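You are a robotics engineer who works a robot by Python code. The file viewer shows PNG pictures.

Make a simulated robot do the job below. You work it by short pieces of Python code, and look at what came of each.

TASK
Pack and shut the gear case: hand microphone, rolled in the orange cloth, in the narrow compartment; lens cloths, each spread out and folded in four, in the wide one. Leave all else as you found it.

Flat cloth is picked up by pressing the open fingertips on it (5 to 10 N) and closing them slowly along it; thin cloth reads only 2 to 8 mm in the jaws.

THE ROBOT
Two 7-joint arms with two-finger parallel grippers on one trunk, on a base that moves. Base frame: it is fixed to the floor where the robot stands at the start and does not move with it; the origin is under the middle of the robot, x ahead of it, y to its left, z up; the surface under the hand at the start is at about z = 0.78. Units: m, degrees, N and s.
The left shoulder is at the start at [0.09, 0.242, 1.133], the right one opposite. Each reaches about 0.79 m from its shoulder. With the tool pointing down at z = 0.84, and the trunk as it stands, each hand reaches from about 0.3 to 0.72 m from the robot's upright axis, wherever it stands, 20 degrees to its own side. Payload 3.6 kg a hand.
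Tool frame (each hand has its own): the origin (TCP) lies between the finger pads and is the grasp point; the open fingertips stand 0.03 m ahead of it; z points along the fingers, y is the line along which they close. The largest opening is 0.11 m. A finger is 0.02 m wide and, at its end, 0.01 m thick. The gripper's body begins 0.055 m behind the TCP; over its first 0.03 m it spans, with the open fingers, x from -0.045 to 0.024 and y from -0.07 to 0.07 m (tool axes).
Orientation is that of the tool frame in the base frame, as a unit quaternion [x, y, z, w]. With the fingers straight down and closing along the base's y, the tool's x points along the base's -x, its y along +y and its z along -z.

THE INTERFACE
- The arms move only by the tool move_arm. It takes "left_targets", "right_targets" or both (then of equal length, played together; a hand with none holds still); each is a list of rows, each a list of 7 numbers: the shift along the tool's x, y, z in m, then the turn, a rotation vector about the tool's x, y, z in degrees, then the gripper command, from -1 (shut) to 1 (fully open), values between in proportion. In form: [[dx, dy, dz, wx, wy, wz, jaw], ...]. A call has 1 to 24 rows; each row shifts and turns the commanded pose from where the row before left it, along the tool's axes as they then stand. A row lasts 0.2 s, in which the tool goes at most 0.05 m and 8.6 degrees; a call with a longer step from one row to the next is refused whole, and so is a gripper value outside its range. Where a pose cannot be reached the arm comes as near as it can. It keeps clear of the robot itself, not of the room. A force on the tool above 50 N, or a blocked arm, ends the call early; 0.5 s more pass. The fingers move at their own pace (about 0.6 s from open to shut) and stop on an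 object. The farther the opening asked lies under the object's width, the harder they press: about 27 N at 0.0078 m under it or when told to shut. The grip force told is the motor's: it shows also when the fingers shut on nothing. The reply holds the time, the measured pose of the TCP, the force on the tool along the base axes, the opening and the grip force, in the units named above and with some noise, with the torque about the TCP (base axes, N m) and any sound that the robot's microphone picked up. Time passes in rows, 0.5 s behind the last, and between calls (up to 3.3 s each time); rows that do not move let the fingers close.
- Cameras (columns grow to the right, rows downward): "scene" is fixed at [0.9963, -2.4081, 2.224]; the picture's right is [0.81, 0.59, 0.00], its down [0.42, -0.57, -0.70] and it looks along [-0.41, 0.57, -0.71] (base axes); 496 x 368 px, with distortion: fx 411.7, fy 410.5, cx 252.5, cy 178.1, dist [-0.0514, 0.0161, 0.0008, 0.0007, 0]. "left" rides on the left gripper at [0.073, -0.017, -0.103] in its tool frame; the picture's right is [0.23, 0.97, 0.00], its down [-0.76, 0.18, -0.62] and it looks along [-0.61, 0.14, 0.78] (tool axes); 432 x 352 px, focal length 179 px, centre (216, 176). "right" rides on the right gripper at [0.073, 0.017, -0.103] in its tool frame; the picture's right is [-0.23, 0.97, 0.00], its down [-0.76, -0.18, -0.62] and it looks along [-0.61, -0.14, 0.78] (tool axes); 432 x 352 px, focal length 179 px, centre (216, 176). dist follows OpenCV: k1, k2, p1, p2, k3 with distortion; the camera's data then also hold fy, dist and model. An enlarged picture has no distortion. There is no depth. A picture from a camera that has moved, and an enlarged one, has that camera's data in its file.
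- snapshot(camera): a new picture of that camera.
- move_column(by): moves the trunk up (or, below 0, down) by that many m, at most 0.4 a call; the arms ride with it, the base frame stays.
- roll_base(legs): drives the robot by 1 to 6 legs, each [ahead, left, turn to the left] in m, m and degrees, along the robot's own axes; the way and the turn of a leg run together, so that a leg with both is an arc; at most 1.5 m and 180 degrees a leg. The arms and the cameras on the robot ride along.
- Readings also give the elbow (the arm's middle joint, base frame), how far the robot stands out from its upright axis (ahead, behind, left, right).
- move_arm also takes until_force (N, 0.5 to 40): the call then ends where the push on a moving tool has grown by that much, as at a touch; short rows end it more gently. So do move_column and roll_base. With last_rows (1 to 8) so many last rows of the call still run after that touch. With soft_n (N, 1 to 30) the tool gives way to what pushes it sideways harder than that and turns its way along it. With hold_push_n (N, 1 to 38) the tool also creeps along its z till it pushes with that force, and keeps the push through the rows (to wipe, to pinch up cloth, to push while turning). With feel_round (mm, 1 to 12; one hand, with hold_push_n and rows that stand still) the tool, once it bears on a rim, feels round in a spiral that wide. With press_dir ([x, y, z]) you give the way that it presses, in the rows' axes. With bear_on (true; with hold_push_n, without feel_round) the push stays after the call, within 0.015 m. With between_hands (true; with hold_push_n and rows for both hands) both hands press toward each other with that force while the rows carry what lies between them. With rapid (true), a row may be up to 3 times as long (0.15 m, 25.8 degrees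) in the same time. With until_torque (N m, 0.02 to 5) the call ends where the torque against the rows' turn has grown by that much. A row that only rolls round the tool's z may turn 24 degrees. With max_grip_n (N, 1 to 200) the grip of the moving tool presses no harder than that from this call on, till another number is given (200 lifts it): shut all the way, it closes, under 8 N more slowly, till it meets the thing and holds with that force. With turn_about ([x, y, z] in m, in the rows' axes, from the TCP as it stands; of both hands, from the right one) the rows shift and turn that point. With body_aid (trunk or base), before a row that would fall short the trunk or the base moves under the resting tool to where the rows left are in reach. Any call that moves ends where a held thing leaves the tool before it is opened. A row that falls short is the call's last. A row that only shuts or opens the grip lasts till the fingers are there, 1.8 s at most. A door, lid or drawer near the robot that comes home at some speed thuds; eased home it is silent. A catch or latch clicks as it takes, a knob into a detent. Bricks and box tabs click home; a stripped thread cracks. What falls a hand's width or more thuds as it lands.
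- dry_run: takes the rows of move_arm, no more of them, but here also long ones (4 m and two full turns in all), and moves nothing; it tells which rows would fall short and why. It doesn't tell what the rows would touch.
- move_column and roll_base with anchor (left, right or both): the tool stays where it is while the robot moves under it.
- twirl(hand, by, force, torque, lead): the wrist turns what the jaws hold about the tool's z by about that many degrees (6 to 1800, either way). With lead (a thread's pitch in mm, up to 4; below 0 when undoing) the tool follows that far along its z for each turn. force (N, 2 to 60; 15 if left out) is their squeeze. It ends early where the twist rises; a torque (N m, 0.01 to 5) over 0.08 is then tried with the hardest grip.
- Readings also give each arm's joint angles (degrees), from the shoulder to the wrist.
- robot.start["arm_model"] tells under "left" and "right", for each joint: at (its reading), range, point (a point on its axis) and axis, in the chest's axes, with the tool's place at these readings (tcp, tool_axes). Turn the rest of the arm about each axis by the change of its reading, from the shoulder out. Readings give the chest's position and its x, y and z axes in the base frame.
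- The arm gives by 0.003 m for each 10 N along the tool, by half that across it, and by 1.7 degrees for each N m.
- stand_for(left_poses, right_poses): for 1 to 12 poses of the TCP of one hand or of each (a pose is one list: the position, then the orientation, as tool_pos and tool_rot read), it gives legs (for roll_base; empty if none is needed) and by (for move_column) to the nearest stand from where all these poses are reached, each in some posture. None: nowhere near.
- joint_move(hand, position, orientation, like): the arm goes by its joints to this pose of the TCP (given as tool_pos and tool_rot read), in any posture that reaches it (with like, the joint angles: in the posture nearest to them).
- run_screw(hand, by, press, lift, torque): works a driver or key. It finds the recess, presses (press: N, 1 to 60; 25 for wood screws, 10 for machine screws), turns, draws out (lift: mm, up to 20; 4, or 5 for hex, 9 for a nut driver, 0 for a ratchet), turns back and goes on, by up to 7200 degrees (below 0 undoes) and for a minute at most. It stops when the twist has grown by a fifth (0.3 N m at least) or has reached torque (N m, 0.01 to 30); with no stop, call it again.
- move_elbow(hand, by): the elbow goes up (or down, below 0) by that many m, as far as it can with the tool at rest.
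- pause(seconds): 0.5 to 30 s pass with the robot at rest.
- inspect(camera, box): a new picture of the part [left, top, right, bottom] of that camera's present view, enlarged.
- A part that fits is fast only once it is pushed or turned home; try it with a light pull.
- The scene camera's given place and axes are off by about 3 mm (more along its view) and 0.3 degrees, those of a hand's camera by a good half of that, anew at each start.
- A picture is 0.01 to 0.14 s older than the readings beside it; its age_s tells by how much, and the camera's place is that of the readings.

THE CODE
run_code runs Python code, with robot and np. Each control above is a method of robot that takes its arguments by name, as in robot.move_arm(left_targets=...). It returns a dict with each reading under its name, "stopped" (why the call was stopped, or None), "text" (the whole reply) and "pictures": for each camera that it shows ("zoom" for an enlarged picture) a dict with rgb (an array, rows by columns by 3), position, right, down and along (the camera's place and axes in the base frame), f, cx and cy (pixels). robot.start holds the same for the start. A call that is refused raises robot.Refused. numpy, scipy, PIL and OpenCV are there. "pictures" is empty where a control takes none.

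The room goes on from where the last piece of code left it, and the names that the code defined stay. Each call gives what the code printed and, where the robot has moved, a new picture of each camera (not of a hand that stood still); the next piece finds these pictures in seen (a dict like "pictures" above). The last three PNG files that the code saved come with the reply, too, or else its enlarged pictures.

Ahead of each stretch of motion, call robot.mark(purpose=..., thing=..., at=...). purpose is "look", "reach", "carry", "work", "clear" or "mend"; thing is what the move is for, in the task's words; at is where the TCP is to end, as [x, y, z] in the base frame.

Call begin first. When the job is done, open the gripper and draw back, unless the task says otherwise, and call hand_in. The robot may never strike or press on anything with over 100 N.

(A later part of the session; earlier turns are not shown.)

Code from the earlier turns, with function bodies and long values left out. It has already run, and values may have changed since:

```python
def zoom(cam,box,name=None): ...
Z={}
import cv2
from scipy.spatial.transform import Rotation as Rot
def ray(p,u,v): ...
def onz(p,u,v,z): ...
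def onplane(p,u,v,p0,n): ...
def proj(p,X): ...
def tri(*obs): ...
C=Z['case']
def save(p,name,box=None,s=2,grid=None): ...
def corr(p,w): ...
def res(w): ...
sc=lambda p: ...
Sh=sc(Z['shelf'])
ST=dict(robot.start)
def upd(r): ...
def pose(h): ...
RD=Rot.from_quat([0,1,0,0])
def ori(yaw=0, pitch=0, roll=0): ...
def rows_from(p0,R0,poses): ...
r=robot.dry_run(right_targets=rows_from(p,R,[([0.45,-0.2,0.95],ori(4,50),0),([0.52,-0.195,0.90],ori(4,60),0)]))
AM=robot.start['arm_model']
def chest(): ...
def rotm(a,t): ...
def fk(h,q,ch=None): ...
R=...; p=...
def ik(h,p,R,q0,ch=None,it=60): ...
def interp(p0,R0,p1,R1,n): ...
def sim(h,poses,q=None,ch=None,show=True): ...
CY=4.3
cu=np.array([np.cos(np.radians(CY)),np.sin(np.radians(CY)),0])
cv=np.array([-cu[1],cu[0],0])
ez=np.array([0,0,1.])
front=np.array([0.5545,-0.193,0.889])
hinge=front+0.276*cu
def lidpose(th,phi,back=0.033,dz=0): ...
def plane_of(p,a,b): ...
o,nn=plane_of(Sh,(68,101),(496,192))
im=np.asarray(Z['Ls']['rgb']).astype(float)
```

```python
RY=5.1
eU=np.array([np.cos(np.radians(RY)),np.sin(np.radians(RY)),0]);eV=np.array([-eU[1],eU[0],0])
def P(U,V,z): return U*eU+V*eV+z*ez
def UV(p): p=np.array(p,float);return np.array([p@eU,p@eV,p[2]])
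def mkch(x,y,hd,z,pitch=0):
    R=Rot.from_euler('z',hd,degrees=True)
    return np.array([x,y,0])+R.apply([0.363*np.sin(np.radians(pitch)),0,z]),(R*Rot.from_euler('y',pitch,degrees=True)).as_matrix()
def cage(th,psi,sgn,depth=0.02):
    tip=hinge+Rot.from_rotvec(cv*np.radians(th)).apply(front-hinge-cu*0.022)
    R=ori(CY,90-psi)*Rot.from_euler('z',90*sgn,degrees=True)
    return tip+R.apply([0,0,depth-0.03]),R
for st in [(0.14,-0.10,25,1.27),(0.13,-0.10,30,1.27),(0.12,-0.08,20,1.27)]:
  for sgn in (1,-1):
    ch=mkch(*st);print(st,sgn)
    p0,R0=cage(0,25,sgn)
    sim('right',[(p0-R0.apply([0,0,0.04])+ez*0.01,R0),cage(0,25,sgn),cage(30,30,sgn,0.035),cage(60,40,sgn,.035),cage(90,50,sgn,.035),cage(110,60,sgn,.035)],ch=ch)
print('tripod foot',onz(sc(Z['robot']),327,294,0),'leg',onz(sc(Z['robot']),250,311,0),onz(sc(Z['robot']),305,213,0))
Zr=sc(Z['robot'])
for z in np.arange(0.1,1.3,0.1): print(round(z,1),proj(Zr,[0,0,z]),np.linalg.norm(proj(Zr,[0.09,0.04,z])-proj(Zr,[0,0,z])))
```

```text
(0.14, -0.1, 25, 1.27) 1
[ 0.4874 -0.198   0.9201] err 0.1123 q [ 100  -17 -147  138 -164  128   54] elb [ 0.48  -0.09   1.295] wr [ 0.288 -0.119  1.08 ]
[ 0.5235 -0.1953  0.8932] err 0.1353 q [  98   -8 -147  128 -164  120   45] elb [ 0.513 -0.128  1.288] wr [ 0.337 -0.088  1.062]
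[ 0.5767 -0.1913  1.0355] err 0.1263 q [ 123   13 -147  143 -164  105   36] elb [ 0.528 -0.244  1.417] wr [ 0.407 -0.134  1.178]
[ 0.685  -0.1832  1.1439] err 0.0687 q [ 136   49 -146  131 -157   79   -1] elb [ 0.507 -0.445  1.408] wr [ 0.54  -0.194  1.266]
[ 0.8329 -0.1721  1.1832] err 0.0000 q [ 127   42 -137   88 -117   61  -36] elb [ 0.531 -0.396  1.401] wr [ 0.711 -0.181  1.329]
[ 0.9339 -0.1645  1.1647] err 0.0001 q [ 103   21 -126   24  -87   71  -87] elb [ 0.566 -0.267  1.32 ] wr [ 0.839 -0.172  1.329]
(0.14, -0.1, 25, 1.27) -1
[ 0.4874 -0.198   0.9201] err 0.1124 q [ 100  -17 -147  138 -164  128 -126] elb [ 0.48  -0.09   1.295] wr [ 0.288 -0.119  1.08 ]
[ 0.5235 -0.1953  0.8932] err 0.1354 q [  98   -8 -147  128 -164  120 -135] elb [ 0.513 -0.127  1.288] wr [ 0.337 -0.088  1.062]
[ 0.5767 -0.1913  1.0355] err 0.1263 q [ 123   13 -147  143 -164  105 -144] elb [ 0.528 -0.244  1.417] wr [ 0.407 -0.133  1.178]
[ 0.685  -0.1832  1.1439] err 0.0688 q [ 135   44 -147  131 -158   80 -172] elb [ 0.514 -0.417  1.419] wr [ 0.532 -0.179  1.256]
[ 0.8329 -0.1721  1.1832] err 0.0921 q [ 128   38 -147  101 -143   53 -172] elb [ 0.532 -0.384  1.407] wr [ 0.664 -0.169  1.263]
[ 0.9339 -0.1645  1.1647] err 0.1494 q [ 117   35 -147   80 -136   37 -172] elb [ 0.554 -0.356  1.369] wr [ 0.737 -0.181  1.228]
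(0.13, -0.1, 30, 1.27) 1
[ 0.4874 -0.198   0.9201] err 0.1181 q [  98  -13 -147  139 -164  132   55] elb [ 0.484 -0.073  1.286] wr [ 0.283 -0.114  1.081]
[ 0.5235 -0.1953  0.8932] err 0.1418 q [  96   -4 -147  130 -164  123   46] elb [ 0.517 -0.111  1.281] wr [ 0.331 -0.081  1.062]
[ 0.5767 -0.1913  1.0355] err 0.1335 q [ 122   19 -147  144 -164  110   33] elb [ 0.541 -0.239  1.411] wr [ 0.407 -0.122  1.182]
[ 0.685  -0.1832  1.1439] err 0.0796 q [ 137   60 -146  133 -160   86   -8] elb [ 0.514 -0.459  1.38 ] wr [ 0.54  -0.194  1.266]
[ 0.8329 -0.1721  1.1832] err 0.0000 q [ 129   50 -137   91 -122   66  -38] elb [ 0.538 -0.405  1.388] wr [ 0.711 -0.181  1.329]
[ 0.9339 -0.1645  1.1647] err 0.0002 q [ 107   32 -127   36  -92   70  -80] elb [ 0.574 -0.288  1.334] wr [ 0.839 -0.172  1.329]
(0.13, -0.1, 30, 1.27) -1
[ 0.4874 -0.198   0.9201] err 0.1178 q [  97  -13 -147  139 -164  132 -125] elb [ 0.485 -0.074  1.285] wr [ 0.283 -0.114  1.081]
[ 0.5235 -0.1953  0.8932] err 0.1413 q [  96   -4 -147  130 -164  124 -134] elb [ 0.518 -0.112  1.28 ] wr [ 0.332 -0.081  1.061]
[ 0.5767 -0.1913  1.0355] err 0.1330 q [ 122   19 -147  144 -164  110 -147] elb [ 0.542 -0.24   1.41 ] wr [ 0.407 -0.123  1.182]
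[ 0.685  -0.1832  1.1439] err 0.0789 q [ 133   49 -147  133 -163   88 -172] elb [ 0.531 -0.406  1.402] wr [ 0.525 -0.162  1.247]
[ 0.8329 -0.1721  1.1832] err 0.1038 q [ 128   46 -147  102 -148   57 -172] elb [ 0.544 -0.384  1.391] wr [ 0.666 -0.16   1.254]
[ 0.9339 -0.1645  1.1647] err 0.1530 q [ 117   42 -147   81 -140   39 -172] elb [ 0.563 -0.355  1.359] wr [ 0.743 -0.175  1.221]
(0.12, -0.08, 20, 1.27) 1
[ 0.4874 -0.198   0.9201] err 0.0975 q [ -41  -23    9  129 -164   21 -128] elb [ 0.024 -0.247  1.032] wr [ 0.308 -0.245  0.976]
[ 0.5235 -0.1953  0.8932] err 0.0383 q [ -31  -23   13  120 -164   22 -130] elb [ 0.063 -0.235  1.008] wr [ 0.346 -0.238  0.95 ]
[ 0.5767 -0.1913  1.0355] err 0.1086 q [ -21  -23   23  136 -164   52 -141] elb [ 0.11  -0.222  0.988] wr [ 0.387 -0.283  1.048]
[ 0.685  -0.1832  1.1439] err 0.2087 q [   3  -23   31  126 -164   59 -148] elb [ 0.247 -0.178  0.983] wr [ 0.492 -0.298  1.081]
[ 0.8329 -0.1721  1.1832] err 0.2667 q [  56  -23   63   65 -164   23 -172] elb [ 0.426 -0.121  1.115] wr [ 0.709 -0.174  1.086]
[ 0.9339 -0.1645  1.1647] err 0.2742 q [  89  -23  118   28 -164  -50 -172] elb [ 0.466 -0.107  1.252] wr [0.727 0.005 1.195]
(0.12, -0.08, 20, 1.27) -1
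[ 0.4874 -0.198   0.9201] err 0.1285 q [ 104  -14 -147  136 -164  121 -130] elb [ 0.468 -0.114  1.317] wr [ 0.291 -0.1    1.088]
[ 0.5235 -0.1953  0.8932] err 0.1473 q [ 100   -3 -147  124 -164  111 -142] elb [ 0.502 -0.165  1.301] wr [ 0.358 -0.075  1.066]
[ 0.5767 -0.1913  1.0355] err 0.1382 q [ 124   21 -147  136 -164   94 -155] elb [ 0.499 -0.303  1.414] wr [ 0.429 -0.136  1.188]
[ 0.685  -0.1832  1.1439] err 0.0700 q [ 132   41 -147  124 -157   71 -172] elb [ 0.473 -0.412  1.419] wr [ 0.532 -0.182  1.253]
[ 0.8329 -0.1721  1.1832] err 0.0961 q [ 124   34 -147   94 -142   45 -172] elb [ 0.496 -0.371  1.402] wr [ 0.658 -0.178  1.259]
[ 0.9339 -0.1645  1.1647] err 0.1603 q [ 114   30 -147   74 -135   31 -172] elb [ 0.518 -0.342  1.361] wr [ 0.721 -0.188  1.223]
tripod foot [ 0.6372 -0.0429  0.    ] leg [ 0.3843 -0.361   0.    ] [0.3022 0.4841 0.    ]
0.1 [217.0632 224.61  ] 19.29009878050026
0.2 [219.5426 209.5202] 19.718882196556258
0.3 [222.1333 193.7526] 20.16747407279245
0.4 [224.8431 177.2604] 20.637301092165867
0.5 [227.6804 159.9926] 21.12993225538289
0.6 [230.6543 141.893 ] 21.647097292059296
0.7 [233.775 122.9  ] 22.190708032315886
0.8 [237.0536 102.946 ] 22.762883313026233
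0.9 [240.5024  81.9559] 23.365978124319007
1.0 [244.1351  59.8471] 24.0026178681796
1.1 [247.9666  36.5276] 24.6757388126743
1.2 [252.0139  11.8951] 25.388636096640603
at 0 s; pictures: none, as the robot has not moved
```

```python
def _ang(a,u,v):
    u=u-a*(a@u);v=v-a*(a@v);return np.arctan2(a@np.cross(u,v),u@v)
def solve3(a1,a2,a3,R):
    c0=(a1@a2)*(a2@a3);A=a1@a3-c0;B=a1@np.cross(a2,a3);Cc=a1@R@a3-c0
    h=np.hypot(A,B)
    if abs(Cc)>h: return []
    out=[]
    for s in(1,-1):
        t2=np.arctan2(B,A)+s*np.arccos(Cc/h);R2=rotm(a2,t2)
        t1=_ang(a1,R2@a3,R@a3);R3=(rotm(a1,t1)@R2).T@R
        x=np.cross(a3,a2);t3=_ang(a3,x,R3@x);out.append(np.degrees([t1,t2,t3]))
    return out
GEO={}
for h in AM:
    m=AM[h];ax=np.array(m['axis']);ax/=np.linalg.norm(ax,axis=1)[:,None];pt=np.array(m['point'])
    q4=np.linspace(2,144,143);Ws=np.array([pt[3]+rotm(ax[3],np.radians(t-m['at'][3]))@(pt[5]-pt[3])-pt[1] for t in q4])
    d=np.linalg.norm(Ws,axis=1);i0=np.argmax(d)
    GEO[h]=dict(ax=ax,pt=pt,q4=q4[i0:][::-1],d=d[i0:][::-1],T=np.array(m['tool_axes']).T,at=np.array(m['at']),lim=np.array(m['range']),tcp=np.array(m['tcp']))
    print(h,d.min(),d.max(),q4[i0])
def wrap(q,lim):
    mid=lim.mean(1);return (q-mid+180)%360-180+mid
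def iks(h,p,R,ch=None,sw=np.arange(-20,121,10)):
    # swivel: 0 = elbow straight down, 90 = straight out to its own side
    g=GEO[h];cp,cR=ch or chest();ax,pt=g['ax'],g['pt'];sd=1 if h=='left' else -1
    Rt=cR.T@R.as_matrix()@g['T'].T;pl=cR.T@(np.array(p)-cp)
    w=pl+Rt@(pt[5]-g['tcp'])-pt[1];d=np.linalg.norm(w)
    if d>g['d'][-1] or d<g['d'][0]: return d,[]
    q4=np.interp(d,g['d'],g['q4']);R4=rotm(ax[3],np.radians(q4-g['at'][3]))
    e0=pt[3]-pt[1];w0=e0+R4@(pt[5]-pt[3]);a0=w0/np.linalg.norm(w0);b0=e0-a0*(a0@e0);b0/=np.linalg.norm(b0)
    a=w/d;ref=np.array([-0.5,0,-1.]);dn=ref-a*(a@ref);dn/=np.linalg.norm(dn);out=np.cross(a,dn)*sd
    res=[]
    for s in sw:
        b=dn*np.cos(np.radians(s))+out*np.sin(np.radians(s))
        Rs=np.c_[a,b,np.cross(a,b)]@np.c_[a0,b0,np.cross(a0,b0)].T
        for s3 in solve3(ax[0],ax[1],ax[2],Rs):
            for w3 in solve3(ax[4],ax[5],ax[6],(Rs@R4).T@Rt):
                q=wrap(g['at']+np.r_[s3,q4-g['at'][3],w3],g['lim'])
                mg=min((q-g['lim'][:,0]).min(),(g['lim'][:,1]-q).min())
                if mg>0: res.append((s,q,cp+cR@(pt[1]+Rs@e0),mg))
    return d,res
def rep(h,poses,ch=None,br=None,full=False):
    br=br or (-1 if h=='left' else 1)
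    for Pp in poses:
        d,res=iks(h,Pp[0],Pp[1],ch,np.arange(-20,141,10))
        a=[r for r in res if r[1][5]*br>0];b=[r for r in res if r[1][5]*br<0]
        f=lambda L:('%d..%d'%(L[0][0],L[-1][0])+('*' if len(L)!=(L[-1][0]-L[0][0])/10+1 else '') if L else '-')
        s='%s d=%.3f same:%s other:%s'%(np.round(Pp[0],3),d,f(a),f(b))
        if a:
            k=max(a,key=lambda r:min(r[3],25)-abs(r[0]-80)*0.05);s+=' sw%d q=%s elbUV=%s'%(k[0],np.round(k[1]).astype(int),np.round(UV(k[2]),2))
        print(s)
rep('right',[pose('right')]);rep('left',[pose('left')])
for st in [(0,0,0,1.137,11.3),(0.05,-0.1,5,1.137,11.3),(0.14,-0.10,25,1.27),(0.14,-0.15,5,1.27),(0.14,-0.1,5,1.2)]:
  for sgn in (1,-1):
    ch=mkch(*st);print(st,sgn)
    p0,R0=cage(0,25,sgn)
    rep('right',[(p0-R0.apply([0,0,0.03])+ez*0.01,R0),cage(0,25,sgn),cage(30,30,sgn,0.035),cage(60,40,sgn,.035),cage(90,50,sgn,.035),cage(110,55,sgn,.035)],ch=ch)
```

```text
left 0.24194299022776455 0.602806993592647 11.0
right 0.24196852685136547 0.6028031008734002 11.0
[ 0.336 -0.237  1.   ] d=0.254 same:70..140* other:70..140* sw80 q=[  91   62  -65  142 -127  131 -148] elbUV=[ 0.21 -0.53  1.12]
[0.517 0.121 1.035] d=0.454 same:80..140 other:90..140 sw100 q=[ 107   29  -82   93  141 -126  110] elbUV=[0.41 0.33 1.17]
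(0, 0, 0, 1.137, 11.3) 1
[ 0.496 -0.197  0.916] d=0.274 same:-20..130* other:-20..130* sw80 q=[ 53  56 -71 137 148  89 -38] elbUV=[ 0.19 -0.5   0.99]
[ 0.524 -0.195  0.893] d=0.308 same:-20..130* other:-20..130* sw80 q=[ 54  53 -72 130 149  83 -35] elbUV=[ 0.2  -0.49  0.99]
[ 0.577 -0.191  1.036] d=0.325 same:-10..50 other:-10..140* sw20 q=[  43    9  -14  126  145  118 -115] elbUV=[ 0.25 -0.31  0.89]
[ 0.685 -0.183  1.144] d=0.471 same:-20..140* other:-20..140* sw100 q=[ 119   36  -92   88 -136   78  -58] elbUV=[ 0.31 -0.43  1.22]
[ 0.833 -0.172  1.183] d=0.654 same:- other:-
[ 0.934 -0.164  1.165] d=0.762 same:- other:-
(0, 0, 0, 1.137, 11.3) -1
[ 0.496 -0.197  0.916] d=0.274 same:-20..130 other:-20..130* sw80 q=[ 53  56 -71 137 148  89 142] elbUV=[ 0.19 -0.5   0.99]
[ 0.524 -0.195  0.893] d=0.308 same:-20..130* other:-20..130* sw80 q=[ 54  53 -72 130 149  83 146] elbUV=[ 0.2  -0.49  0.99]
[ 0.577 -0.191  1.036] d=0.325 same:-10..50 other:-10..140* sw20 q=[ 43   9 -14 126 145 118  65] elbUV=[ 0.25 -0.31  0.89]
[ 0.685 -0.183  1.144] d=0.471 same:-20..140* other:-20..140* sw100 q=[ 119   36  -92   88 -137   78  122] elbUV=[ 0.31 -0.43  1.22]
[ 0.833 -0.172  1.183] d=0.654 same:- other:-
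[ 0.934 -0.164  1.165] d=0.762 same:- other:-
(0.05, -0.1, 5, 1.137, 11.3) 1
[ 0.496 -0.197  0.916] d=0.246 same:-10..140 other:-10..140* sw80 q=[ 51  39 -79 143 118 125 -56] elbUV=[ 0.3  -0.52  0.94]
[ 0.524 -0.195  0.893] d=0.278 same:-10..140 other:-10..140* sw80 q=[ 51  40 -78 136 125 114 -48] elbUV=[ 0.3  -0.52  0.94]
[ 0.577 -0.191  1.036] d=0.283 same:10..90 other:10..140 sw80 q=[ 72  35 -60 135 150 132 -69] elbUV=[ 0.37 -0.5   1.01]
[ 0.685 -0.183  1.144] d=0.425 same:10..140* other:10..140* sw130 q=[ 137   31 -112  102 -131   77  -34] elbUV=[ 0.37 -0.48  1.29]
[ 0.833 -0.172  1.183] d=0.603 same:- other:-
[ 0.934 -0.164  1.165] d=0.709 same:- other:-
(0.05, -0.1, 5, 1.137, 11.3) -1
[ 0.496 -0.197  0.916] d=0.246 same:-10..130 other:-10..140 sw80 q=[ 51  39 -79 143 118 125 124] elbUV=[ 0.3  -0.52  0.94]
[ 0.524 -0.195  0.893] d=0.279 same:-10..120 other:-10..140 sw80 q=[ 51  40 -78 136 125 114 132] elbUV=[ 0.3  -0.52  0.94]
[ 0.577 -0.191  1.036] d=0.283 same:10..90 other:10..140* sw80 q=[ 72  35 -60 135 149 132 111] elbUV=[ 0.37 -0.5   1.01]
[ 0.685 -0.183  1.144] d=0.425 same:10..140* other:10..140* sw130 q=[ 137   31 -112  102 -132   77  146] elbUV=[ 0.37 -0.48  1.29]
[ 0.833 -0.172  1.183] d=0.603 same:- other:-
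[ 0.934 -0.164  1.165] d=0.709 same:- other:-
(0.14, -0.1, 25, 1.27) 1
[ 0.496 -0.197  0.916] d=0.299 same:-20..100* other:-20..100 sw80 q=[ 22  49 -92 132  91 131 -32] elbUV=[ 0.38 -0.51  1.06]
[ 0.524 -0.195  0.893] d=0.327 same:-20..130* other:-20..130* sw80 q=[ 20  49 -87 126 100 119 -24] elbUV=[ 0.38 -0.51  1.06]
[ 0.577 -0.191  1.036] d=0.233 same:- other:-
[ 0.685 -0.183  1.144] d=0.304 same:-20..140* other:-20..140 sw50 q=[ 39  45 -28 131 150 136 -84] elbUV=[ 0.46 -0.47  1.11]
[ 0.833 -0.172  1.183] d=0.473 same:-20..130* other:-20..40 sw100 q=[ 113   49 -114   88 -132   76  -45] elbUV=[ 0.5  -0.46  1.35]
[ 0.934 -0.164  1.165] d=0.585 same:-20..130* other:-20..130 sw80 q=[  94   30  -86   39 -132   78  -79] elbUV=[ 0.54 -0.36  1.29]
(0.14, -0.1, 25, 1.27) -1
[ 0.496 -0.197  0.916] d=0.299 same:-20..100* other:-20..100* sw80 q=[ 22  49 -92 132  91 131 148] elbUV=[ 0.38 -0.51  1.06]
[ 0.524 -0.195  0.893] d=0.327 same:-20..120* other:-20..130* sw60 q=[ -4  44 -59 126 101 101 152] elbUV=[ 0.3  -0.52  1.03]
[ 0.577 -0.191  1.036] d=0.233 same:- other:-
[ 0.685 -0.183  1.144] d=0.304 same:-20..140* other:-20..140* sw50 q=[ 39  45 -28 131 150 136  96] elbUV=[ 0.46 -0.47  1.11]
[ 0.833 -0.172  1.183] d=0.473 same:-20..130* other:-20..130* sw100 q=[ 113   49 -114   88 -132   76  135] elbUV=[ 0.5  -0.46  1.35]
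[ 0.934 -0.164  1.165] d=0.585 same:-20..130* other:-20..130 sw80 q=[  94   30  -86   39 -132   78  101] elbUV=[ 0.54 -0.36  1.29]
(0.14, -0.15, 5, 1.27) 1
[ 0.496 -0.197  0.916] d=0.358 same:-20..140 other:-20..140* sw80 q=[ 37  28 -97 118 110 115 -33] elbUV=[ 0.31 -0.52  1.04]
[ 0.524 -0.195  0.893] d=0.387 same:-20..140 other:-20..140* sw80 q=[ 36  27 -95 111 116 106 -27] elbUV=[ 0.31 -0.52  1.03]
[ 0.577 -0.191  1.036] d=0.328 same:-10..120 other:-10..140* sw80 q=[ 52  28 -82 125 136 119 -48] elbUV=[ 0.38 -0.53  1.1 ]
[ 0.685 -0.183  1.144] d=0.409 same:0..140* other:0..140* sw40 q=[ 47   5 -36 106 138 125 -97] elbUV=[ 0.39 -0.41  1.07]
[ 0.833 -0.172  1.183] d=0.573 same:-10..140* other:-10..140 sw100 q=[  96    6  -90   47 -136   77  -65] elbUV=[ 0.46 -0.41  1.3 ]
[ 0.934 -0.164  1.165] d=0.682 same:- other:-
(0.14, -0.15, 5, 1.27) -1
[ 0.496 -0.197  0.916] d=0.358 same:-20..140* other:-20..140 sw80 q=[ 37  28 -97 118 110 115 147] elbUV=[ 0.31 -0.52  1.04]
[ 0.524 -0.195  0.893] d=0.387 same:-20..140* other:-20..140 sw60 q=[ 18  26 -74 111 113  93 145] elbUV=[ 0.25 -0.51  0.99]
[ 0.577 -0.191  1.036] d=0.328 same:-10..120 other:-10..140 sw80 q=[ 52  28 -82 125 136 119 132] elbUV=[ 0.38 -0.53  1.1 ]
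[ 0.685 -0.183  1.144] d=0.409 same:0..130* other:0..140 sw40 q=[ 47   5 -36 106 138 125  83] elbUV=[ 0.39 -0.41  1.07]
[ 0.833 -0.172  1.183] d=0.573 same:-10..140* other:-10..140 sw100 q=[  96    6  -90   47 -136   77  115] elbUV=[ 0.46 -0.41  1.3 ]
[ 0.934 -0.164  1.165] d=0.682 same:- other:-
(0.14, -0.1, 5, 1.2) 1
[ 0.496 -0.197  0.916] d=0.281 same:-20..140 other:-20..140* sw80 q=[ 39  39 -92 136 112 120 -43] elbUV=[ 0.31 -0.53  1.  ]
[ 0.524 -0.195  0.893] d=0.313 same:-20..140 other:-20..140* sw80 q=[ 38  39 -90 129 118 110 -36] elbUV=[ 0.31 -0.53  1.  ]
[ 0.577 -0.191  1.036] d=0.278 same:-10..110 other:-10..140* sw80 q=[ 58  37 -73 136 144 125 -55] elbUV=[ 0.38 -0.52  1.07]
[ 0.685 -0.183  1.144] d=0.393 same:0..140* other:0..140* sw130 q=[ 125   29 -121  110 -138   72  -18] elbUV=[ 0.39 -0.49  1.35]
[ 0.833 -0.172  1.183] d=0.569 same:-20..140* other:-20..140 sw100 q=[ 104   13  -91   50 -130   82  -72] elbUV=[ 0.45 -0.39  1.27]
[ 0.934 -0.164  1.165] d=0.677 same:- other:-
(0.14, -0.1, 5, 1.2) -1
[ 0.496 -0.197  0.916] d=0.281 same:-20..130 other:-20..140 sw80 q=[ 39  39 -92 136 112 120 137] elbUV=[ 0.31 -0.53  1.  ]
[ 0.524 -0.195  0.893] d=0.313 same:-20..140* other:-20..140 sw80 q=[ 38  39 -90 129 118 110 144] elbUV=[ 0.31 -0.53  1.  ]
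[ 0.577 -0.191  1.036] d=0.278 same:-10..110 other:-10..140 sw80 q=[ 58  37 -73 136 144 125 125] elbUV=[ 0.38 -0.52  1.07]
[ 0.685 -0.183  1.144] d=0.393 same:0..140* other:0..140 sw40 q=[ 55  10 -31 110 138 140  71] elbUV=[ 0.42 -0.39  1.04]
[ 0.833 -0.172  1.183] d=0.568 same:-20..140* other:-20..140 sw100 q=[ 104   13  -91   50 -130   82  108] elbUV=[ 0.45 -0.39  1.27]
[ 0.934 -0.164  1.165] d=0.677 same:- other:-
at 0 s; pictures: none, as the robot has not moved
```

```python
def okq(h,q): return (q[5]>0 and q[4]<60) if h=='right' else (q[5]<0 and q[4]>-60)
def rep(h,poses,ch=None,pref=85):
    for Pp in poses:
        d,res=iks(h,Pp[0],Pp[1],ch,np.arange(0,141,5))
        a=[r for r in res if okq(h,r[1]) and abs(r[1][1])<147 and r[1][0]>-66]
        s='%s d=%.3f'%(np.round(UV(Pp[0]),3),d)
        if a:
            k=max(a,key=lambda r:min(r[3],20)-abs(r[0]-pref)*0.1);s+=' sw %d..%d @%d q=%s elbUV=%s'%(a[0][0],a[-1][0],k[0],np.round(k[1]).astype(int),np.round(UV(k[2]),2))
        else: s+=' NONE'
        print(s)
def piv(th,tilt):
    pt=hinge+Rot.from_rotvec(cv*np.radians(th)).apply(front-hinge-cu*0.015)
    R=ori(CY,tilt)
    return pt-R.apply([0,0,0.022]),R
for st in [(0.08,-0.13,25,1.137,11.3),(0.06,-0.13,30,1.137,11.3),(0.09,-0.1,20,1.137,11.3)]:
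    ch=mkch(*st);print(st)
    rep('right',[(piv(0,0)[0]+ez*0.08,piv(0,0)[1]),piv(0,0),piv(30,0),piv(60,5),piv(90,25),piv(110,40)],ch=ch)
    print(' mic');rep('right',[(P(0.43,-0.125,0.81),ori(42)),(P(0.42,0.137,0.81),ori(95))]+[(P(0.45,0.137,0.81),Rot.from_rotvec(eV*np.radians(a))*ori(95)) for a in(-45,45)]+[(P(0.67,-0.12,0.83),ori(5)),(P(0.67,-0.36,0.83),ori(5))],ch=ch)
    print(' left');rep('left',[(P(0.36,0.2,0.81),ori(5)),(P(0.45,0.2,0.81),ori(5)),(P(0.45,0.2,0.81),ori(5,25)),(P(0.6,0.2,0.81),ori(5,25))],ch=ch)
```

```text
(0.08, -0.13, 25, 1.137, 11.3)
[ 0.52  -0.241  0.991] d=0.303 sw 65..140 @85 q=[ 105   63  -84  131 -123  118 -131] elbUV=[ 0.48 -0.53  1.15]
[ 0.52  -0.241  0.911] d=0.301 sw 65..140 @85 q=[  88   63  -82  131 -133  111 -128] elbUV=[ 0.48 -0.53  1.1 ]
[ 0.559 -0.242  1.056] d=0.355 sw 65..135 @85 q=[ 121   60  -92  119 -116  122 -142] elbUV=[ 0.48 -0.52  1.19]
[ 0.664 -0.243  1.163] d=0.475 sw 80..120 @100 q=[ -29  137   56   87  -98  113 -162] elbUV=[ 0.46 -0.46  1.31]
[ 0.802 -0.245  1.2  ] d=0.549 sw 55..120 @105 q=[ 145   32 -128   60  -98   95 -170] elbUV=[ 0.48 -0.4   1.31]
[ 0.896 -0.247  1.179] d=0.579 sw 80..125 @105 q=[ 133   28 -124   43 -101   75 -167] elbUV=[ 0.52 -0.36  1.27]
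 mic
[ 0.43  -0.125  0.81 ] d=0.315 sw 85..140 @100 q=[  80   36  -96  128 -148  104 -135] elbUV=[ 0.52 -0.4   1.03]
[0.42  0.137 0.81 ] d=0.522 sw 90..125 @95 q=[  76  -13  -85   71 -153  111  156] elbUV=[ 0.46 -0.15  1.01]
[0.45  0.137 0.81 ] d=0.513 NONE
[0.45  0.137 0.81 ] d=0.615 NONE
[ 0.67 -0.12  0.83] d=0.497 sw 65..140 @85 q=[  82   32  -81   80 -138  104 -145] elbUV=[ 0.53 -0.37  1.05]
[ 0.67 -0.36  0.83] d=0.450 sw 65..140 @95 q=[ 109   65 -121   95 -110   77 -153] elbUV=[ 0.47 -0.54  1.14]
 left
[0.36 0.2  0.81] d=0.328 sw 45..135 @85 q=[  68   54  -80  125   98 -106   83] elbUV=[0.16 0.4  1.03]
[0.45 0.2  0.81] d=0.410 sw 40..140 @85 q=[  74   42  -80  106  102 -106   76] elbUV=[0.22 0.37 1.02]
[0.45 0.2  0.81] d=0.344 sw 0..135 @85 q=[ 67  52 -80 122  67 -83  77] elbUV=[0.16 0.4  1.02]
[0.6  0.2  0.81] d=0.480 sw 0..140 @85 q=[ 76  31 -80  86  75 -76  59] elbUV=[0.27 0.34 1.02]
(0.06, -0.13, 30, 1.137, 11.3)
[ 0.52  -0.241  0.991] d=0.302 sw 55..135 @85 q=[ 126   71 -108  131 -115  108 -130] elbUV=[ 0.46 -0.52  1.18]
[ 0.52  -0.241  0.911] d=0.300 sw 60..140 @85 q=[  99   72  -94  132 -127  103 -127] elbUV=[ 0.47 -0.52  1.13]
[ 0.559 -0.242  1.056] d=0.354 sw 55..130 @85 q=[ -35  115   61  119 -106  112 -141] elbUV=[ 0.46 -0.51  1.23]
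[ 0.664 -0.243  1.163] d=0.475 sw 55..115 @90 q=[ -23  132   48   87  -98  114 -165] elbUV=[ 0.45 -0.45  1.31]
[ 0.802 -0.245  1.2  ] d=0.550 sw 45..105 @95 q=[ -33  142   48   60  -99   95 -172] elbUV=[ 0.48 -0.39  1.31]
[ 0.896 -0.247  1.179] d=0.580 sw 80..115 @95 q=[ 133   34 -125   43 -103   76 -169] elbUV=[ 0.51 -0.36  1.26]
 mic
[ 0.43  -0.125  0.81 ] d=0.306 sw 85..140 @95 q=[  76   44  -92  130 -150  105 -138] elbUV=[ 0.51 -0.4   1.03]
[0.42  0.137 0.81 ] d=0.508 sw 85..115 @95 q=[  77   -4  -85   76 -151  110  159] elbUV=[ 0.47 -0.15  1.01]
[0.45  0.137 0.81 ] d=0.498 sw 140..140 @140 q=[  95  -19 -121   80 -162  110 -171] elbUV=[ 0.44 -0.08  1.09]
[0.45  0.137 0.81 ] d=0.604 NONE
[ 0.67 -0.12  0.83] d=0.493 sw 60..135 @85 q=[  84   39  -84   81 -133  100 -144] elbUV=[ 0.53 -0.37  1.06]
[ 0.67 -0.36  0.83] d=0.455 sw 65..140 @110 q=[ -48  119   23   93  -90   60 -153] elbUV=[ 0.48 -0.49  1.19]
 left
[0.36 0.2  0.81] d=0.366 sw 50..140 @85 q=[  70   43  -79  116  101 -110   81] elbUV=[0.14 0.39 1.01]
[0.45 0.2  0.81] d=0.449 sw 35..140 @85 q=[  75   31  -79   95  103 -109   72] elbUV=[0.2  0.35 1.01]
[0.45 0.2  0.81] d=0.382 sw 0..140 @85 q=[ 69  42 -80 113  70 -84  72] elbUV=[0.15 0.38 1.  ]
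[0.6  0.2  0.81] d=0.520 sw 0..140 @85 q=[ 77  19 -79  72  76 -75  51] elbUV=[0.25 0.31 1.02]
(0.09, -0.1, 20, 1.137, 11.3)
[ 0.52  -0.241  0.991] d=0.304 sw 65..140 @85 q=[ 101   61  -80  131 -125  121 -135] elbUV=[ 0.47 -0.52  1.14]
[ 0.52  -0.241  0.911] d=0.302 sw 65..140 @85 q=[  86   61  -80  131 -135  113 -132] elbUV=[ 0.46 -0.52  1.09]
[ 0.559 -0.242  1.056] d=0.356 sw 70..135 @85 q=[ 116   58  -86  119 -119  126 -146] elbUV=[ 0.47 -0.51  1.18]
[ 0.664 -0.243  1.163] d=0.477 sw 85..125 @105 q=[ -30  139   57   87  -97  112 -165] elbUV=[ 0.45 -0.45  1.31]
[ 0.802 -0.245  1.2  ] d=0.551 sw 60..125 @60 q=[ 117   32  -68   59 -159  130  170] elbUV=[ 0.52 -0.39  1.22]
[ 0.896 -0.247  1.179] d=0.582 sw 95..130 @105 q=[ 130   25 -118   42 -103   76 -170] elbUV=[ 0.51 -0.35  1.26]
 mic
[ 0.43  -0.125  0.81 ] d=0.308 sw 90..140 @100 q=[  79   35  -97  130 -150  106 -139] elbUV=[ 0.51 -0.4   1.03]
[0.42  0.137 0.81 ] d=0.511 sw 90..125 @100 q=[  77  -14  -90   75 -150  110  159] elbUV=[ 0.46 -0.15  1.01]
[0.45  0.137 0.81 ] d=0.500 NONE
[0.45  0.137 0.81 ] d=0.607 NONE
[ 0.67 -0.12  0.83] d=0.496 sw 70..140 @85 q=[  81   29  -80   81 -141  106 -148] elbUV=[ 0.52 -0.37  1.04]
[ 0.67 -0.36  0.83] d=0.456 sw 70..140 @100 q=[ 111   60 -126   93 -107   74 -156] elbUV=[ 0.47 -0.52  1.15]
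 left
[0.36 0.2  0.81] d=0.292 sw 45..140 @85 q=[  64   59  -79  133   96 -106   92] elbUV=[0.19 0.43 1.03]
[0.45 0.2  0.81] d=0.373 sw 45..135 @85 q=[  72   48  -80  115  101 -106   84] elbUV=[0.25 0.41 1.02]
[0.45 0.2  0.81] d=0.309 sw 0..135 @85 q=[ 63  57 -80 130  64 -87  86] elbUV=[0.19 0.43 1.02]
[0.6  0.2  0.81] d=0.444 sw 0..140 @85 q=[ 74  38 -81  96  73 -79  70] elbUV=[0.29 0.37 1.02]
at 0 s; pictures: none, as the robot has not moved
```

```python
from scipy.interpolate import PchipInterpolator
JAW={'left':1.0,'right':1.0}
def jw(w): return float(np.clip(w/0.055-1,-1,1))
def plan(W,v=0.04,w=7.5,ease=True,nmin=1,start=None):
    # W: hand -> list of (pos,Rot,jaw); the hands pass their waypoints together
    N=len(next(iter(W.values())));D={}
    for h,L in W.items():
        p,R=start[h] if start and h in start else pose(h);ps=[p];Rs=[R];js=[JAW[h]]
        for a in L:
            ps.append(ps[-1] if a[0] is None else np.array(a[0],float));Rs.append(Rs[-1] if a[1] is None else a[1]);js.append(js[-1] if len(a)<3 or a[2] is None else a[2])
        D[h]=(np.array(ps),Rs,np.array(js))
    c=np.array([max([0.3]+[max(np.linalg.norm(d[0][i+1]-d[0][i])/v,np.degrees((d[1][i].inv()*d[1][i+1]).magnitude())/w) for d in D.values()]) for i in range(N)])
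    s=np.r_[0,np.cumsum(c)];n=max(nmin,int(np.ceil(s[-1]+(1 if ease and s[-1]>1.5 else 0))))
    while True:
        wt=np.ones(n)
        if ease and n>=3: wt[0]=wt[-1]=0.5
        t=np.cumsum(wt)/wt.sum()*s[-1];out={};ok=True;PO={}
        for h,(ps,Rs,js) in D.items():
            f=PchipInterpolator(s,ps);poses=[]
            for tt in t:
                i=min(N-1,np.searchsorted(s,tt,'right')-1);a=min(1,(tt-s[i])/c[i])
                poses.append((f(min(tt,s[-1])),Rs[i]*Rot.from_rotvec((Rs[i].inv()*Rs[i+1]).as_rotvec()*a),js[i]+(js[i+1]-js[i])*a))
            rows=rows_from(ps[0],Rs[0],poses);A=np.array(rows);out[h]=rows;PO[h]=poses
            if np.linalg.norm(A[:,:3],axis=1).max()>0.0495 or np.linalg.norm(A[:,3:6],axis=1).max()>8.55: ok=False
        if ok: return out,PO
        n+=1
def brief(r,hs=('left','right')):
    if r.get('stopped'): print('STOPPED:',r['stopped'])
    known=('t:','left_','right_','trunk','robot x','stands','chest')
    for l in r['text'].split('\n'):
        if not l.startswith(known) and l.strip(): print('  >',l)
    for h in hs:
        p,R=pose(h);print(' ',h,'UV',UV(p),'F',ST[h+'_force'],'w',ST[h+'_gripper_width'],'g',ST[h+'_finger_force'],'q',np.round(ST[h+'_joint angles']).astype(int),'elbUV',np.round(UV(ST[h+'_elbow']),3))
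PIC={}
def run(rows,quiet=False,**kw):
    n=len(next(iter(rows.values())));k=int(np.ceil(n/24));m=int(np.ceil(n/k))
    for i in range(0,n,m):
        r=upd(robot.move_arm(**{h+'_targets':R[i:i+m] for h,R in rows.items()},**kw))
        for h,R in rows.items(): JAW[h]=R[i:i+m][-1][6]
        PIC.update(r['pictures'])
        if r['stopped'] or 'short' in r['text']: break
    if not quiet or r['stopped'] or 'short' in r['text']: brief(r,tuple(rows))
    return r
def go(left=None,right=None,v=0.04,w=7.5,hold=0,ease=True,nmin=1,quiet=False,**kw):
    W={h:L for h,L in(('left',left),('right',right)) if L}
    rows,_=plan(W,v,w,ease,nmin)
    for h in rows: rows[h]+=[[0,0,0,0,0,0,rows[h][-1][6]]]*hold
    return run(rows,quiet,**kw)
def dry(left=None,right=None,v=0.04,w=7.5):
    W={h:L for h,L in(('left',left),('right',right)) if L}
    rows,PO=plan(W,v,w);n=len(next(iter(rows.values())))
    if n>24:
        idx=np.round(np.linspace(0,n-1,24)).astype(int);rows={h:rows_from(*pose(h),[PO[h][i] for i in idx]) for h in rows}
    print(n,'rows:',robot.dry_run(**{h+'_targets':R for h,R in rows.items()})['text'])
def base_to(x,y,hd,**kw):
    x0,y0,h0=ST['robot x, y, heading'];th=np.radians(hd-h0)
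    d=Rot.from_euler('z',-(np.radians(h0)+th/2)).apply([x-x0,y-y0,0])/np.sinc(th/2/np.pi)
    r=upd(robot.roll_base(legs=[[float(d[0]),float(d[1]),float(hd-h0)]],**kw));brief(r);print(ST['robot x, y, heading'],ST['stands out']);return r
Lw=[([0.505,0.11,1.10],ori(0),1),([0.49,0.10,1.15],ori(0),1)]
Rw=[([0.36,-0.245,1.01],ori(-98),1),([0.385,-0.25,1.02],ori(-200.7),1)]
dry(Lw,Rw,w=8.5)
rep('left',[Lw[-1]]);rep('right',Rw)
```

```text
25 rows: every row is in reach
[0.497 0.056 1.15 ] d=0.472 sw 110..140 @120 q=[ 126   25  -87   88  160 -131  115] elbUV=[0.39 0.31 1.26]
[ 0.337 -0.276  1.01 ] d=0.278 sw 65..140 @85 q=[ 107   64  -81  136 -120  121  -50] elbUV=[ 0.21 -0.53  1.15]
[ 0.361 -0.283  1.02 ] d=0.305 sw 65..140 @85 q=[ 110   63  -84  131 -119  122   48] elbUV=[ 0.21 -0.53  1.16]
at 0 s; pictures: scene
```

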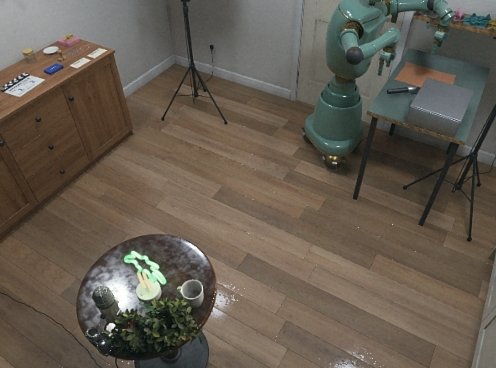

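```python
robot.mark(purpose="reach",thing="lid of the gear case",at=[0.539,-0.194,0.911])
Lw=[([0.528,0.11,1.11],ori(0,12),1),([0.54,0.10,1.18],ori(0,25),1)]
Rw=[([0.36,-0.245,1.005],ori(-100),1),([0.385,-0.25,1.01],ori(-200),1)]
r=go(Lw,Rw,w=8.5,ease=False)
print(ST['chest position'],ST['trunk travel left (down, up)'])
if not r['stopped'] and ST['left_elbow'][2]>1.2:
    r=base_to(0.08,-0.13,25);print(r['text'])
```

```text
> left joints allow a turn about the tool's z of: [310.0, -110.0]
  > right joints allow a turn about the tool's z of: [150.0, -220.0]
  left UV [0.5468 0.0521 1.1805] F [0.3, -0.1, -0.2] w 0.11 g 0.0 q [ 127   26  -82   94  132 -121  110] elbUV [0.383 0.32  1.261]
  right UV [ 0.3607 -0.283   1.01  ] F [0.8, 0.8, 0.3] w 0.11 g 0.0 q [  90   60  -62  131 -134  137   39] elbUV [ 0.223 -0.521  1.11 ]
[0.0718, 0.0001, 1.1352] [-0.25, 0.513]
  left UV [0.5442 0.1439 1.1805] F [0.0, -0.1, 0.3] w 0.11 g 0.1 q [ 127   26  -82   94  132 -121  110] elbUV [0.284 0.318 1.261]
  right UV [ 0.5166 -0.2385  1.0104] F [0.5, 1.2, 0.6] w 0.11 g 0.1 q [  90   60  -62  131 -134  137   39] elbUV [ 0.493 -0.513  1.11 ]
[0.0823, -0.1281, 24.8] [0.56, 0.31, 0.42, 0.57]
t: 7.6
left_tool_pos: [0.5293, 0.1917, 1.1805]
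left_tool_rot: [-0.214, 0.952, 0.048, 0.212]
left_force: [0.0, -0.1, 0.3]
left_torque: [0.02, 0.02, 0.02]
left_gripper_width: 0.11
left_finger_force: 0.1
left_joint angles: [126.9, 26.2, -82.5, 94.0, 132.2, -121.0, 109.6]
left_elbow: [0.2541, 0.3423, 1.2611]
right_tool_pos: [0.5358, -0.1916, 1.0104]
right_tool_rot: [0.999, 0.043, -0.002, 0.001]
right_force: [0.5, 1.2, 0.6]
right_torque: [-0.15, 0.07, -0.01]
right_gripper_width: 0.11
right_finger_force: 0.1
right_joint angles: [90.2, 60.0, -61.9, 131.2, -133.8, 137.3, 39.1]
right_elbow: [0.5371, -0.4672, 1.1101]
trunk travel left (down, up): [-0.248, 0.515]
robot x, y, heading: [0.0823, -0.1281, 24.8]
stands out: [0.56, 0.31, 0.42, 0.57]
chest position: [0.1472, -0.0972, 1.1351]
chest axes: [[0.8887, 0.4136, -0.1978], [-0.422, 0.9066, -0.0005], [0.1791, 0.0839, 0.9802]]
at 8 s; pictures: scene, right, left
```

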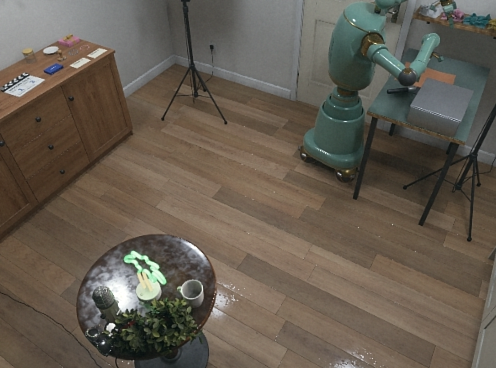

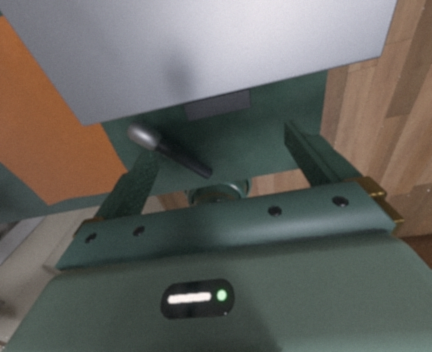

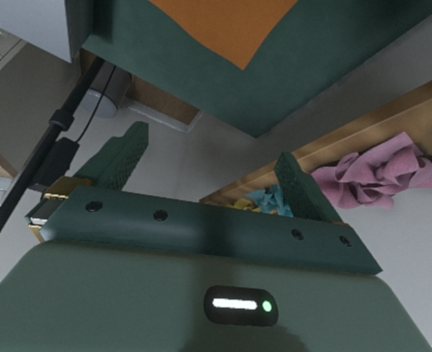

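```python
def big(cam,box,name=None,rot=0,gain=1.0,s=2):
    p=zoom(cam,box)
    if cam=='scene': p=sc(p)
    if name:
        a=np.clip(np.asarray(p['rgb'])*gain,0,255).astype(np.uint8)
        save(a,name,s=s)
    return p
A=big('right',[165,65,270,145],'a.png',gain=1.3)
B=big('left',[190,70,432,250],'b.png',gain=1.3)
Cc=big('scene',[405,0,496,50],'c.png',gain=1.2)
S1=dict(seen)
```

```text
at 8 s; pictures: a.png, b.png, c.png
```

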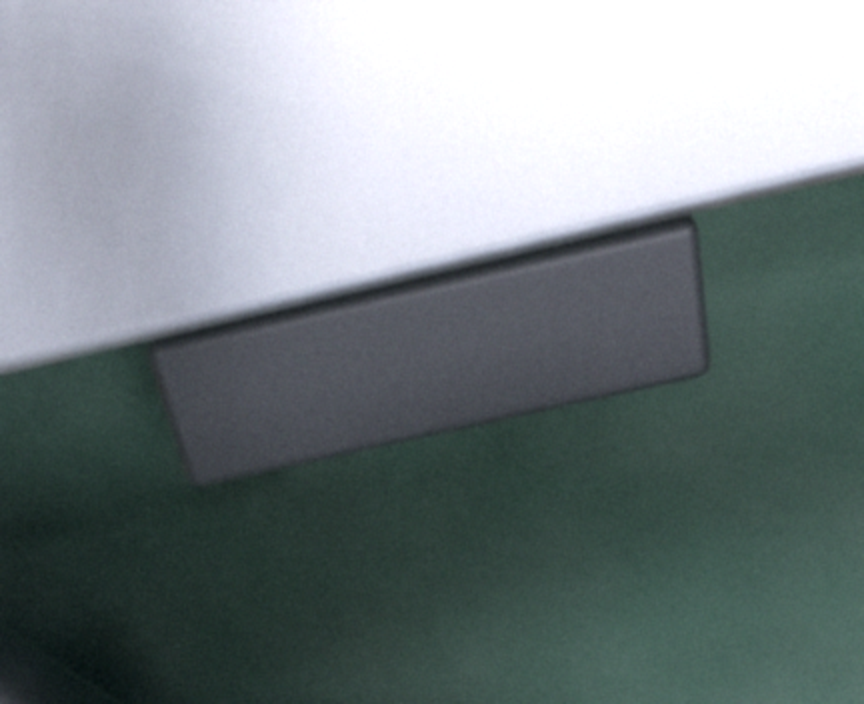

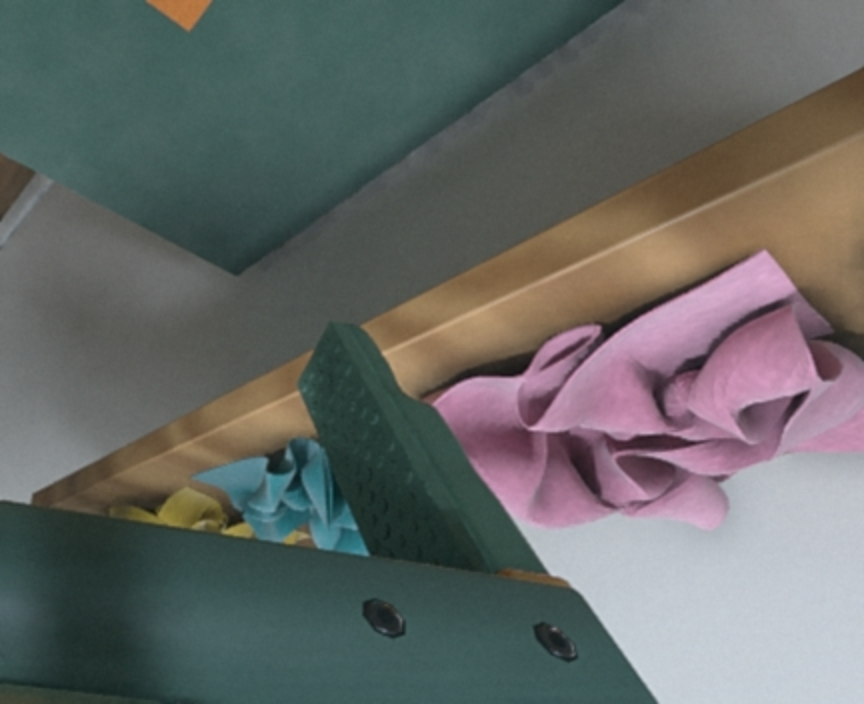

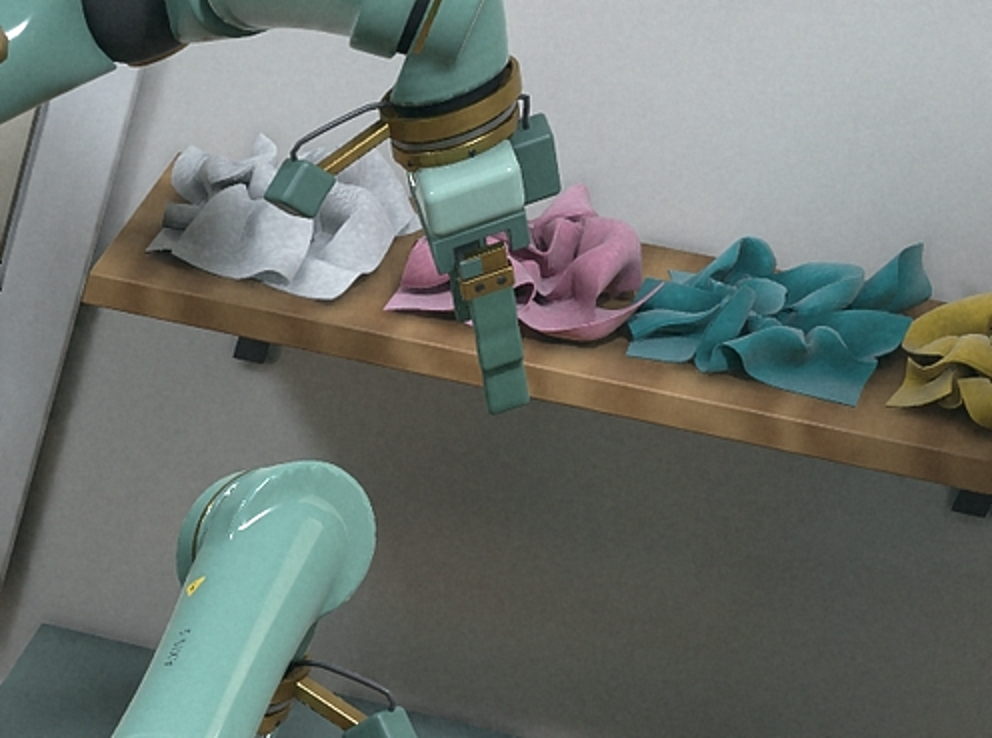

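```python
print([onz(A,u/2,v/2,0.893) for u,v in [(155,348),(694,218),(708,372),(196,486)]])
print(tri((A,708/2,372/2),(sc(Z['tab2']),252,167)),tri((A,196/2,486/2),(sc(Z['tab2']),287,108)))
print('lid corners',tri((S1['right'],82,124),(sc(C),192,42)),tri((S1['right'],381,56),(sc(C),104,187)))
print('shelf end',UV(onz(B,33/2,500/2,1.095)),UV(onz(B,400/2,345/2,1.095)),UV(onz(B,860/2,133/2,1.095)))
Wh=big('scene',[412,2,442,24],'a.png',gain=1.2)
Pk=big('scene',[435,8,480,40],'b.png',gain=1.2)
Yl=big('left',[195,180,290,220],'c.png',gain=1.3)
```

```text
[array([ 0.5497, -0.1545,  0.893 ]), array([ 0.556 , -0.2327,  0.893 ]), array([ 0.5347, -0.2342,  0.893 ]), array([ 0.5286, -0.1555,  0.893 ])]
(array([ 0.5341, -0.2344,  0.8911]), [0.0001, 0.0001]) (array([ 0.5281, -0.1554,  0.8926]), [0.0003, 0.0003])
lid corners (array([ 0.5424, -0.0164,  0.8899]), [0.0013, 0.0013]) (array([ 0.5679, -0.3668,  0.8946]), [0.0002, 0.0002])
shelf end [0.862  0.2811 1.095 ] [0.5718 0.2971 1.095 ] [0.4465 0.297  1.095 ]
at 8 s; pictures: a.png, b.png, c.png
```

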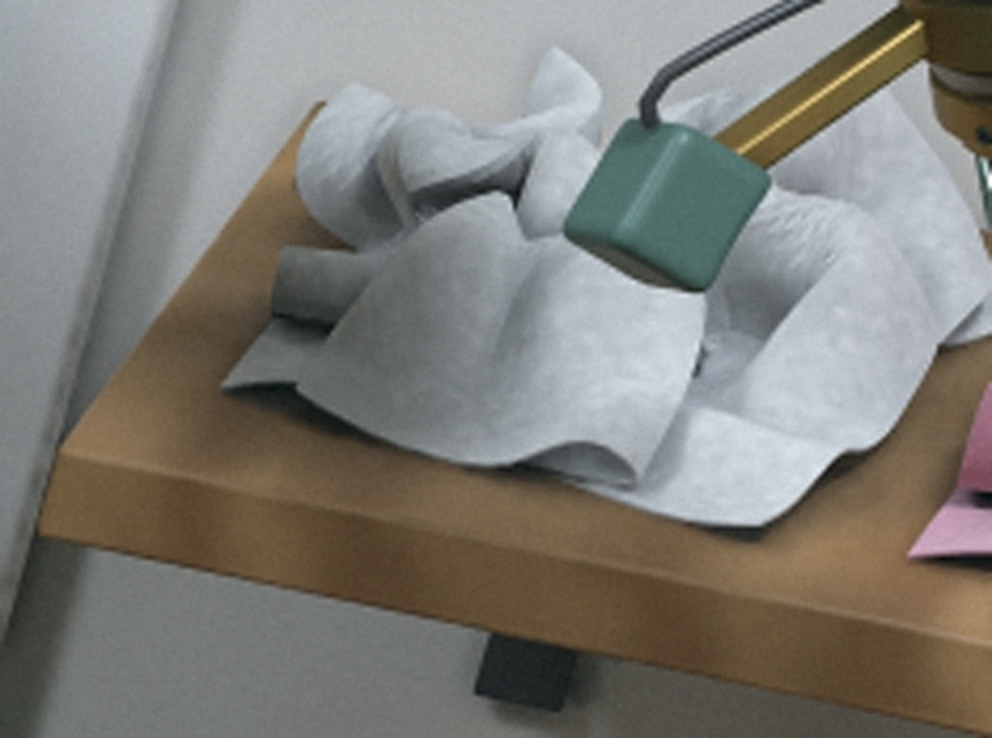

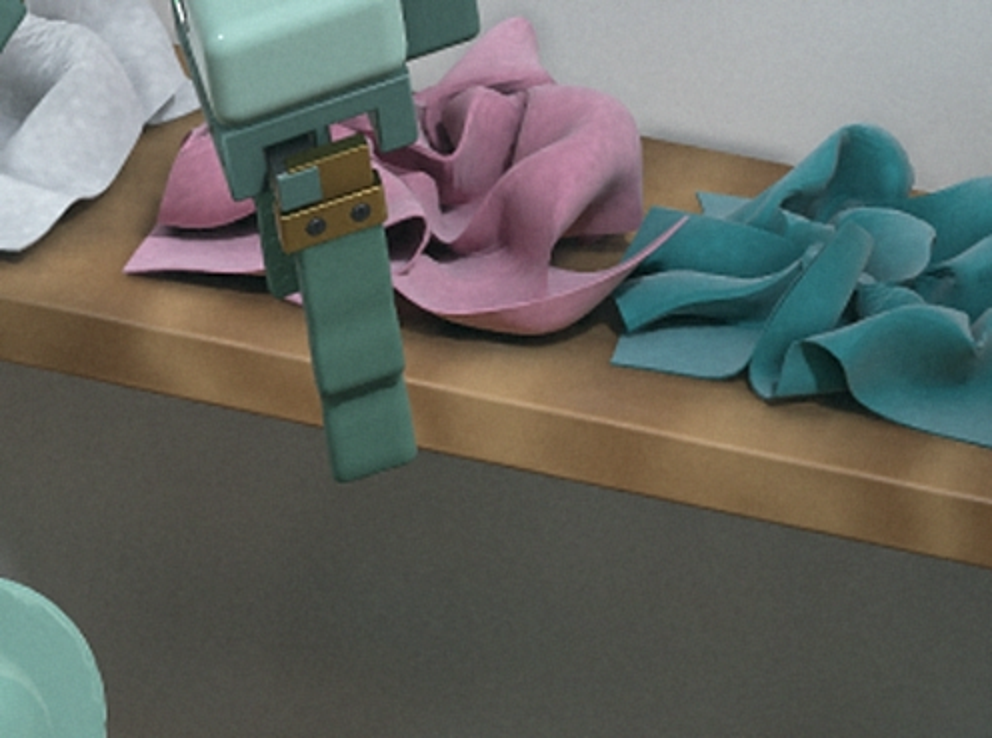

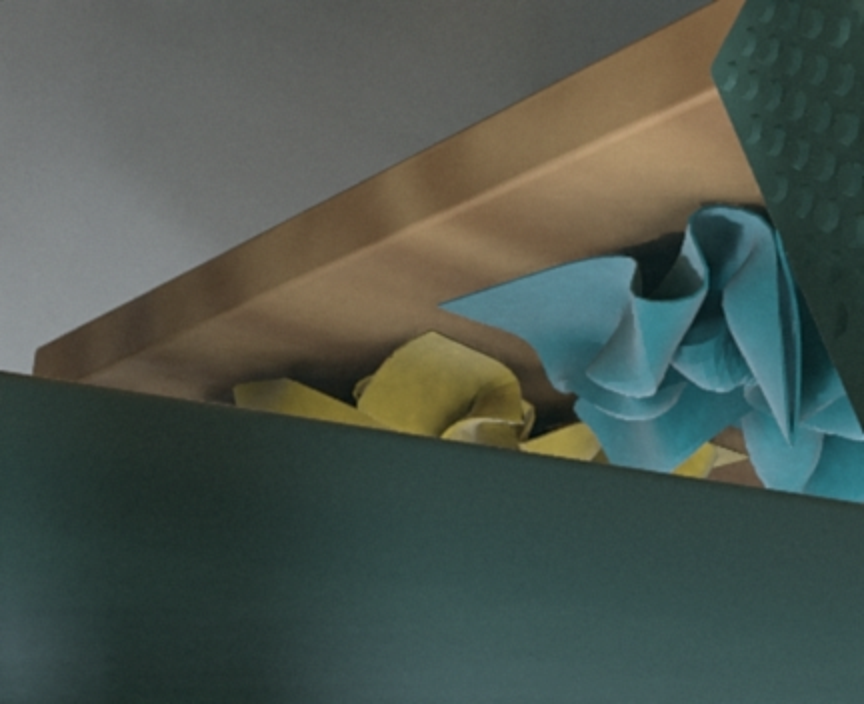

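```python
CY=4.4
cu=np.array([np.cos(np.radians(CY)),np.sin(np.radians(CY)),0]);cv=np.array([-cu[1],cu[0],0])
front=np.array([0.553,-0.1933,0.888]);hinge=front+0.276*cu
def piv(th,tilt):
    pt=hinge+Rot.from_rotvec(cv*np.radians(th)).apply(front-hinge-cu*0.0155)
    R=ori(CY,tilt)*Rot.from_euler('z',180,degrees=True)
    return pt-R.apply([0,0,0.021]),R
p0,R0=piv(0,0)
r=go(right=[(p0+ez*0.028,R0,jw(0.102))],v=0.03)
A=zoom('right',[110,70,330,210]);im=np.array(A['rgb']).copy()
for X in [[0.5497,-0.1545,0.892],[0.556,-0.2327,0.892],[0.5347,-0.2342,0.892],[0.5286,-0.1555,0.892]]:
    u,v=proj(A,X);cv2.circle(im,(int(round(u)),int(round(v))),2,(255,0,0),-1)
save(im,'a.png')
```

```text
> right joints allow a turn about the tool's z of: [150.0, -230.0]
  right UV [ 0.5193 -0.2421  0.9368] F [0.5, 1.0, 0.1] w 0.1025 g 0.1 q [  78   62  -64  133 -139  126   44] elbUV [ 0.478 -0.525  1.075]
at 10 s; pictures: scene, right, a.png
```

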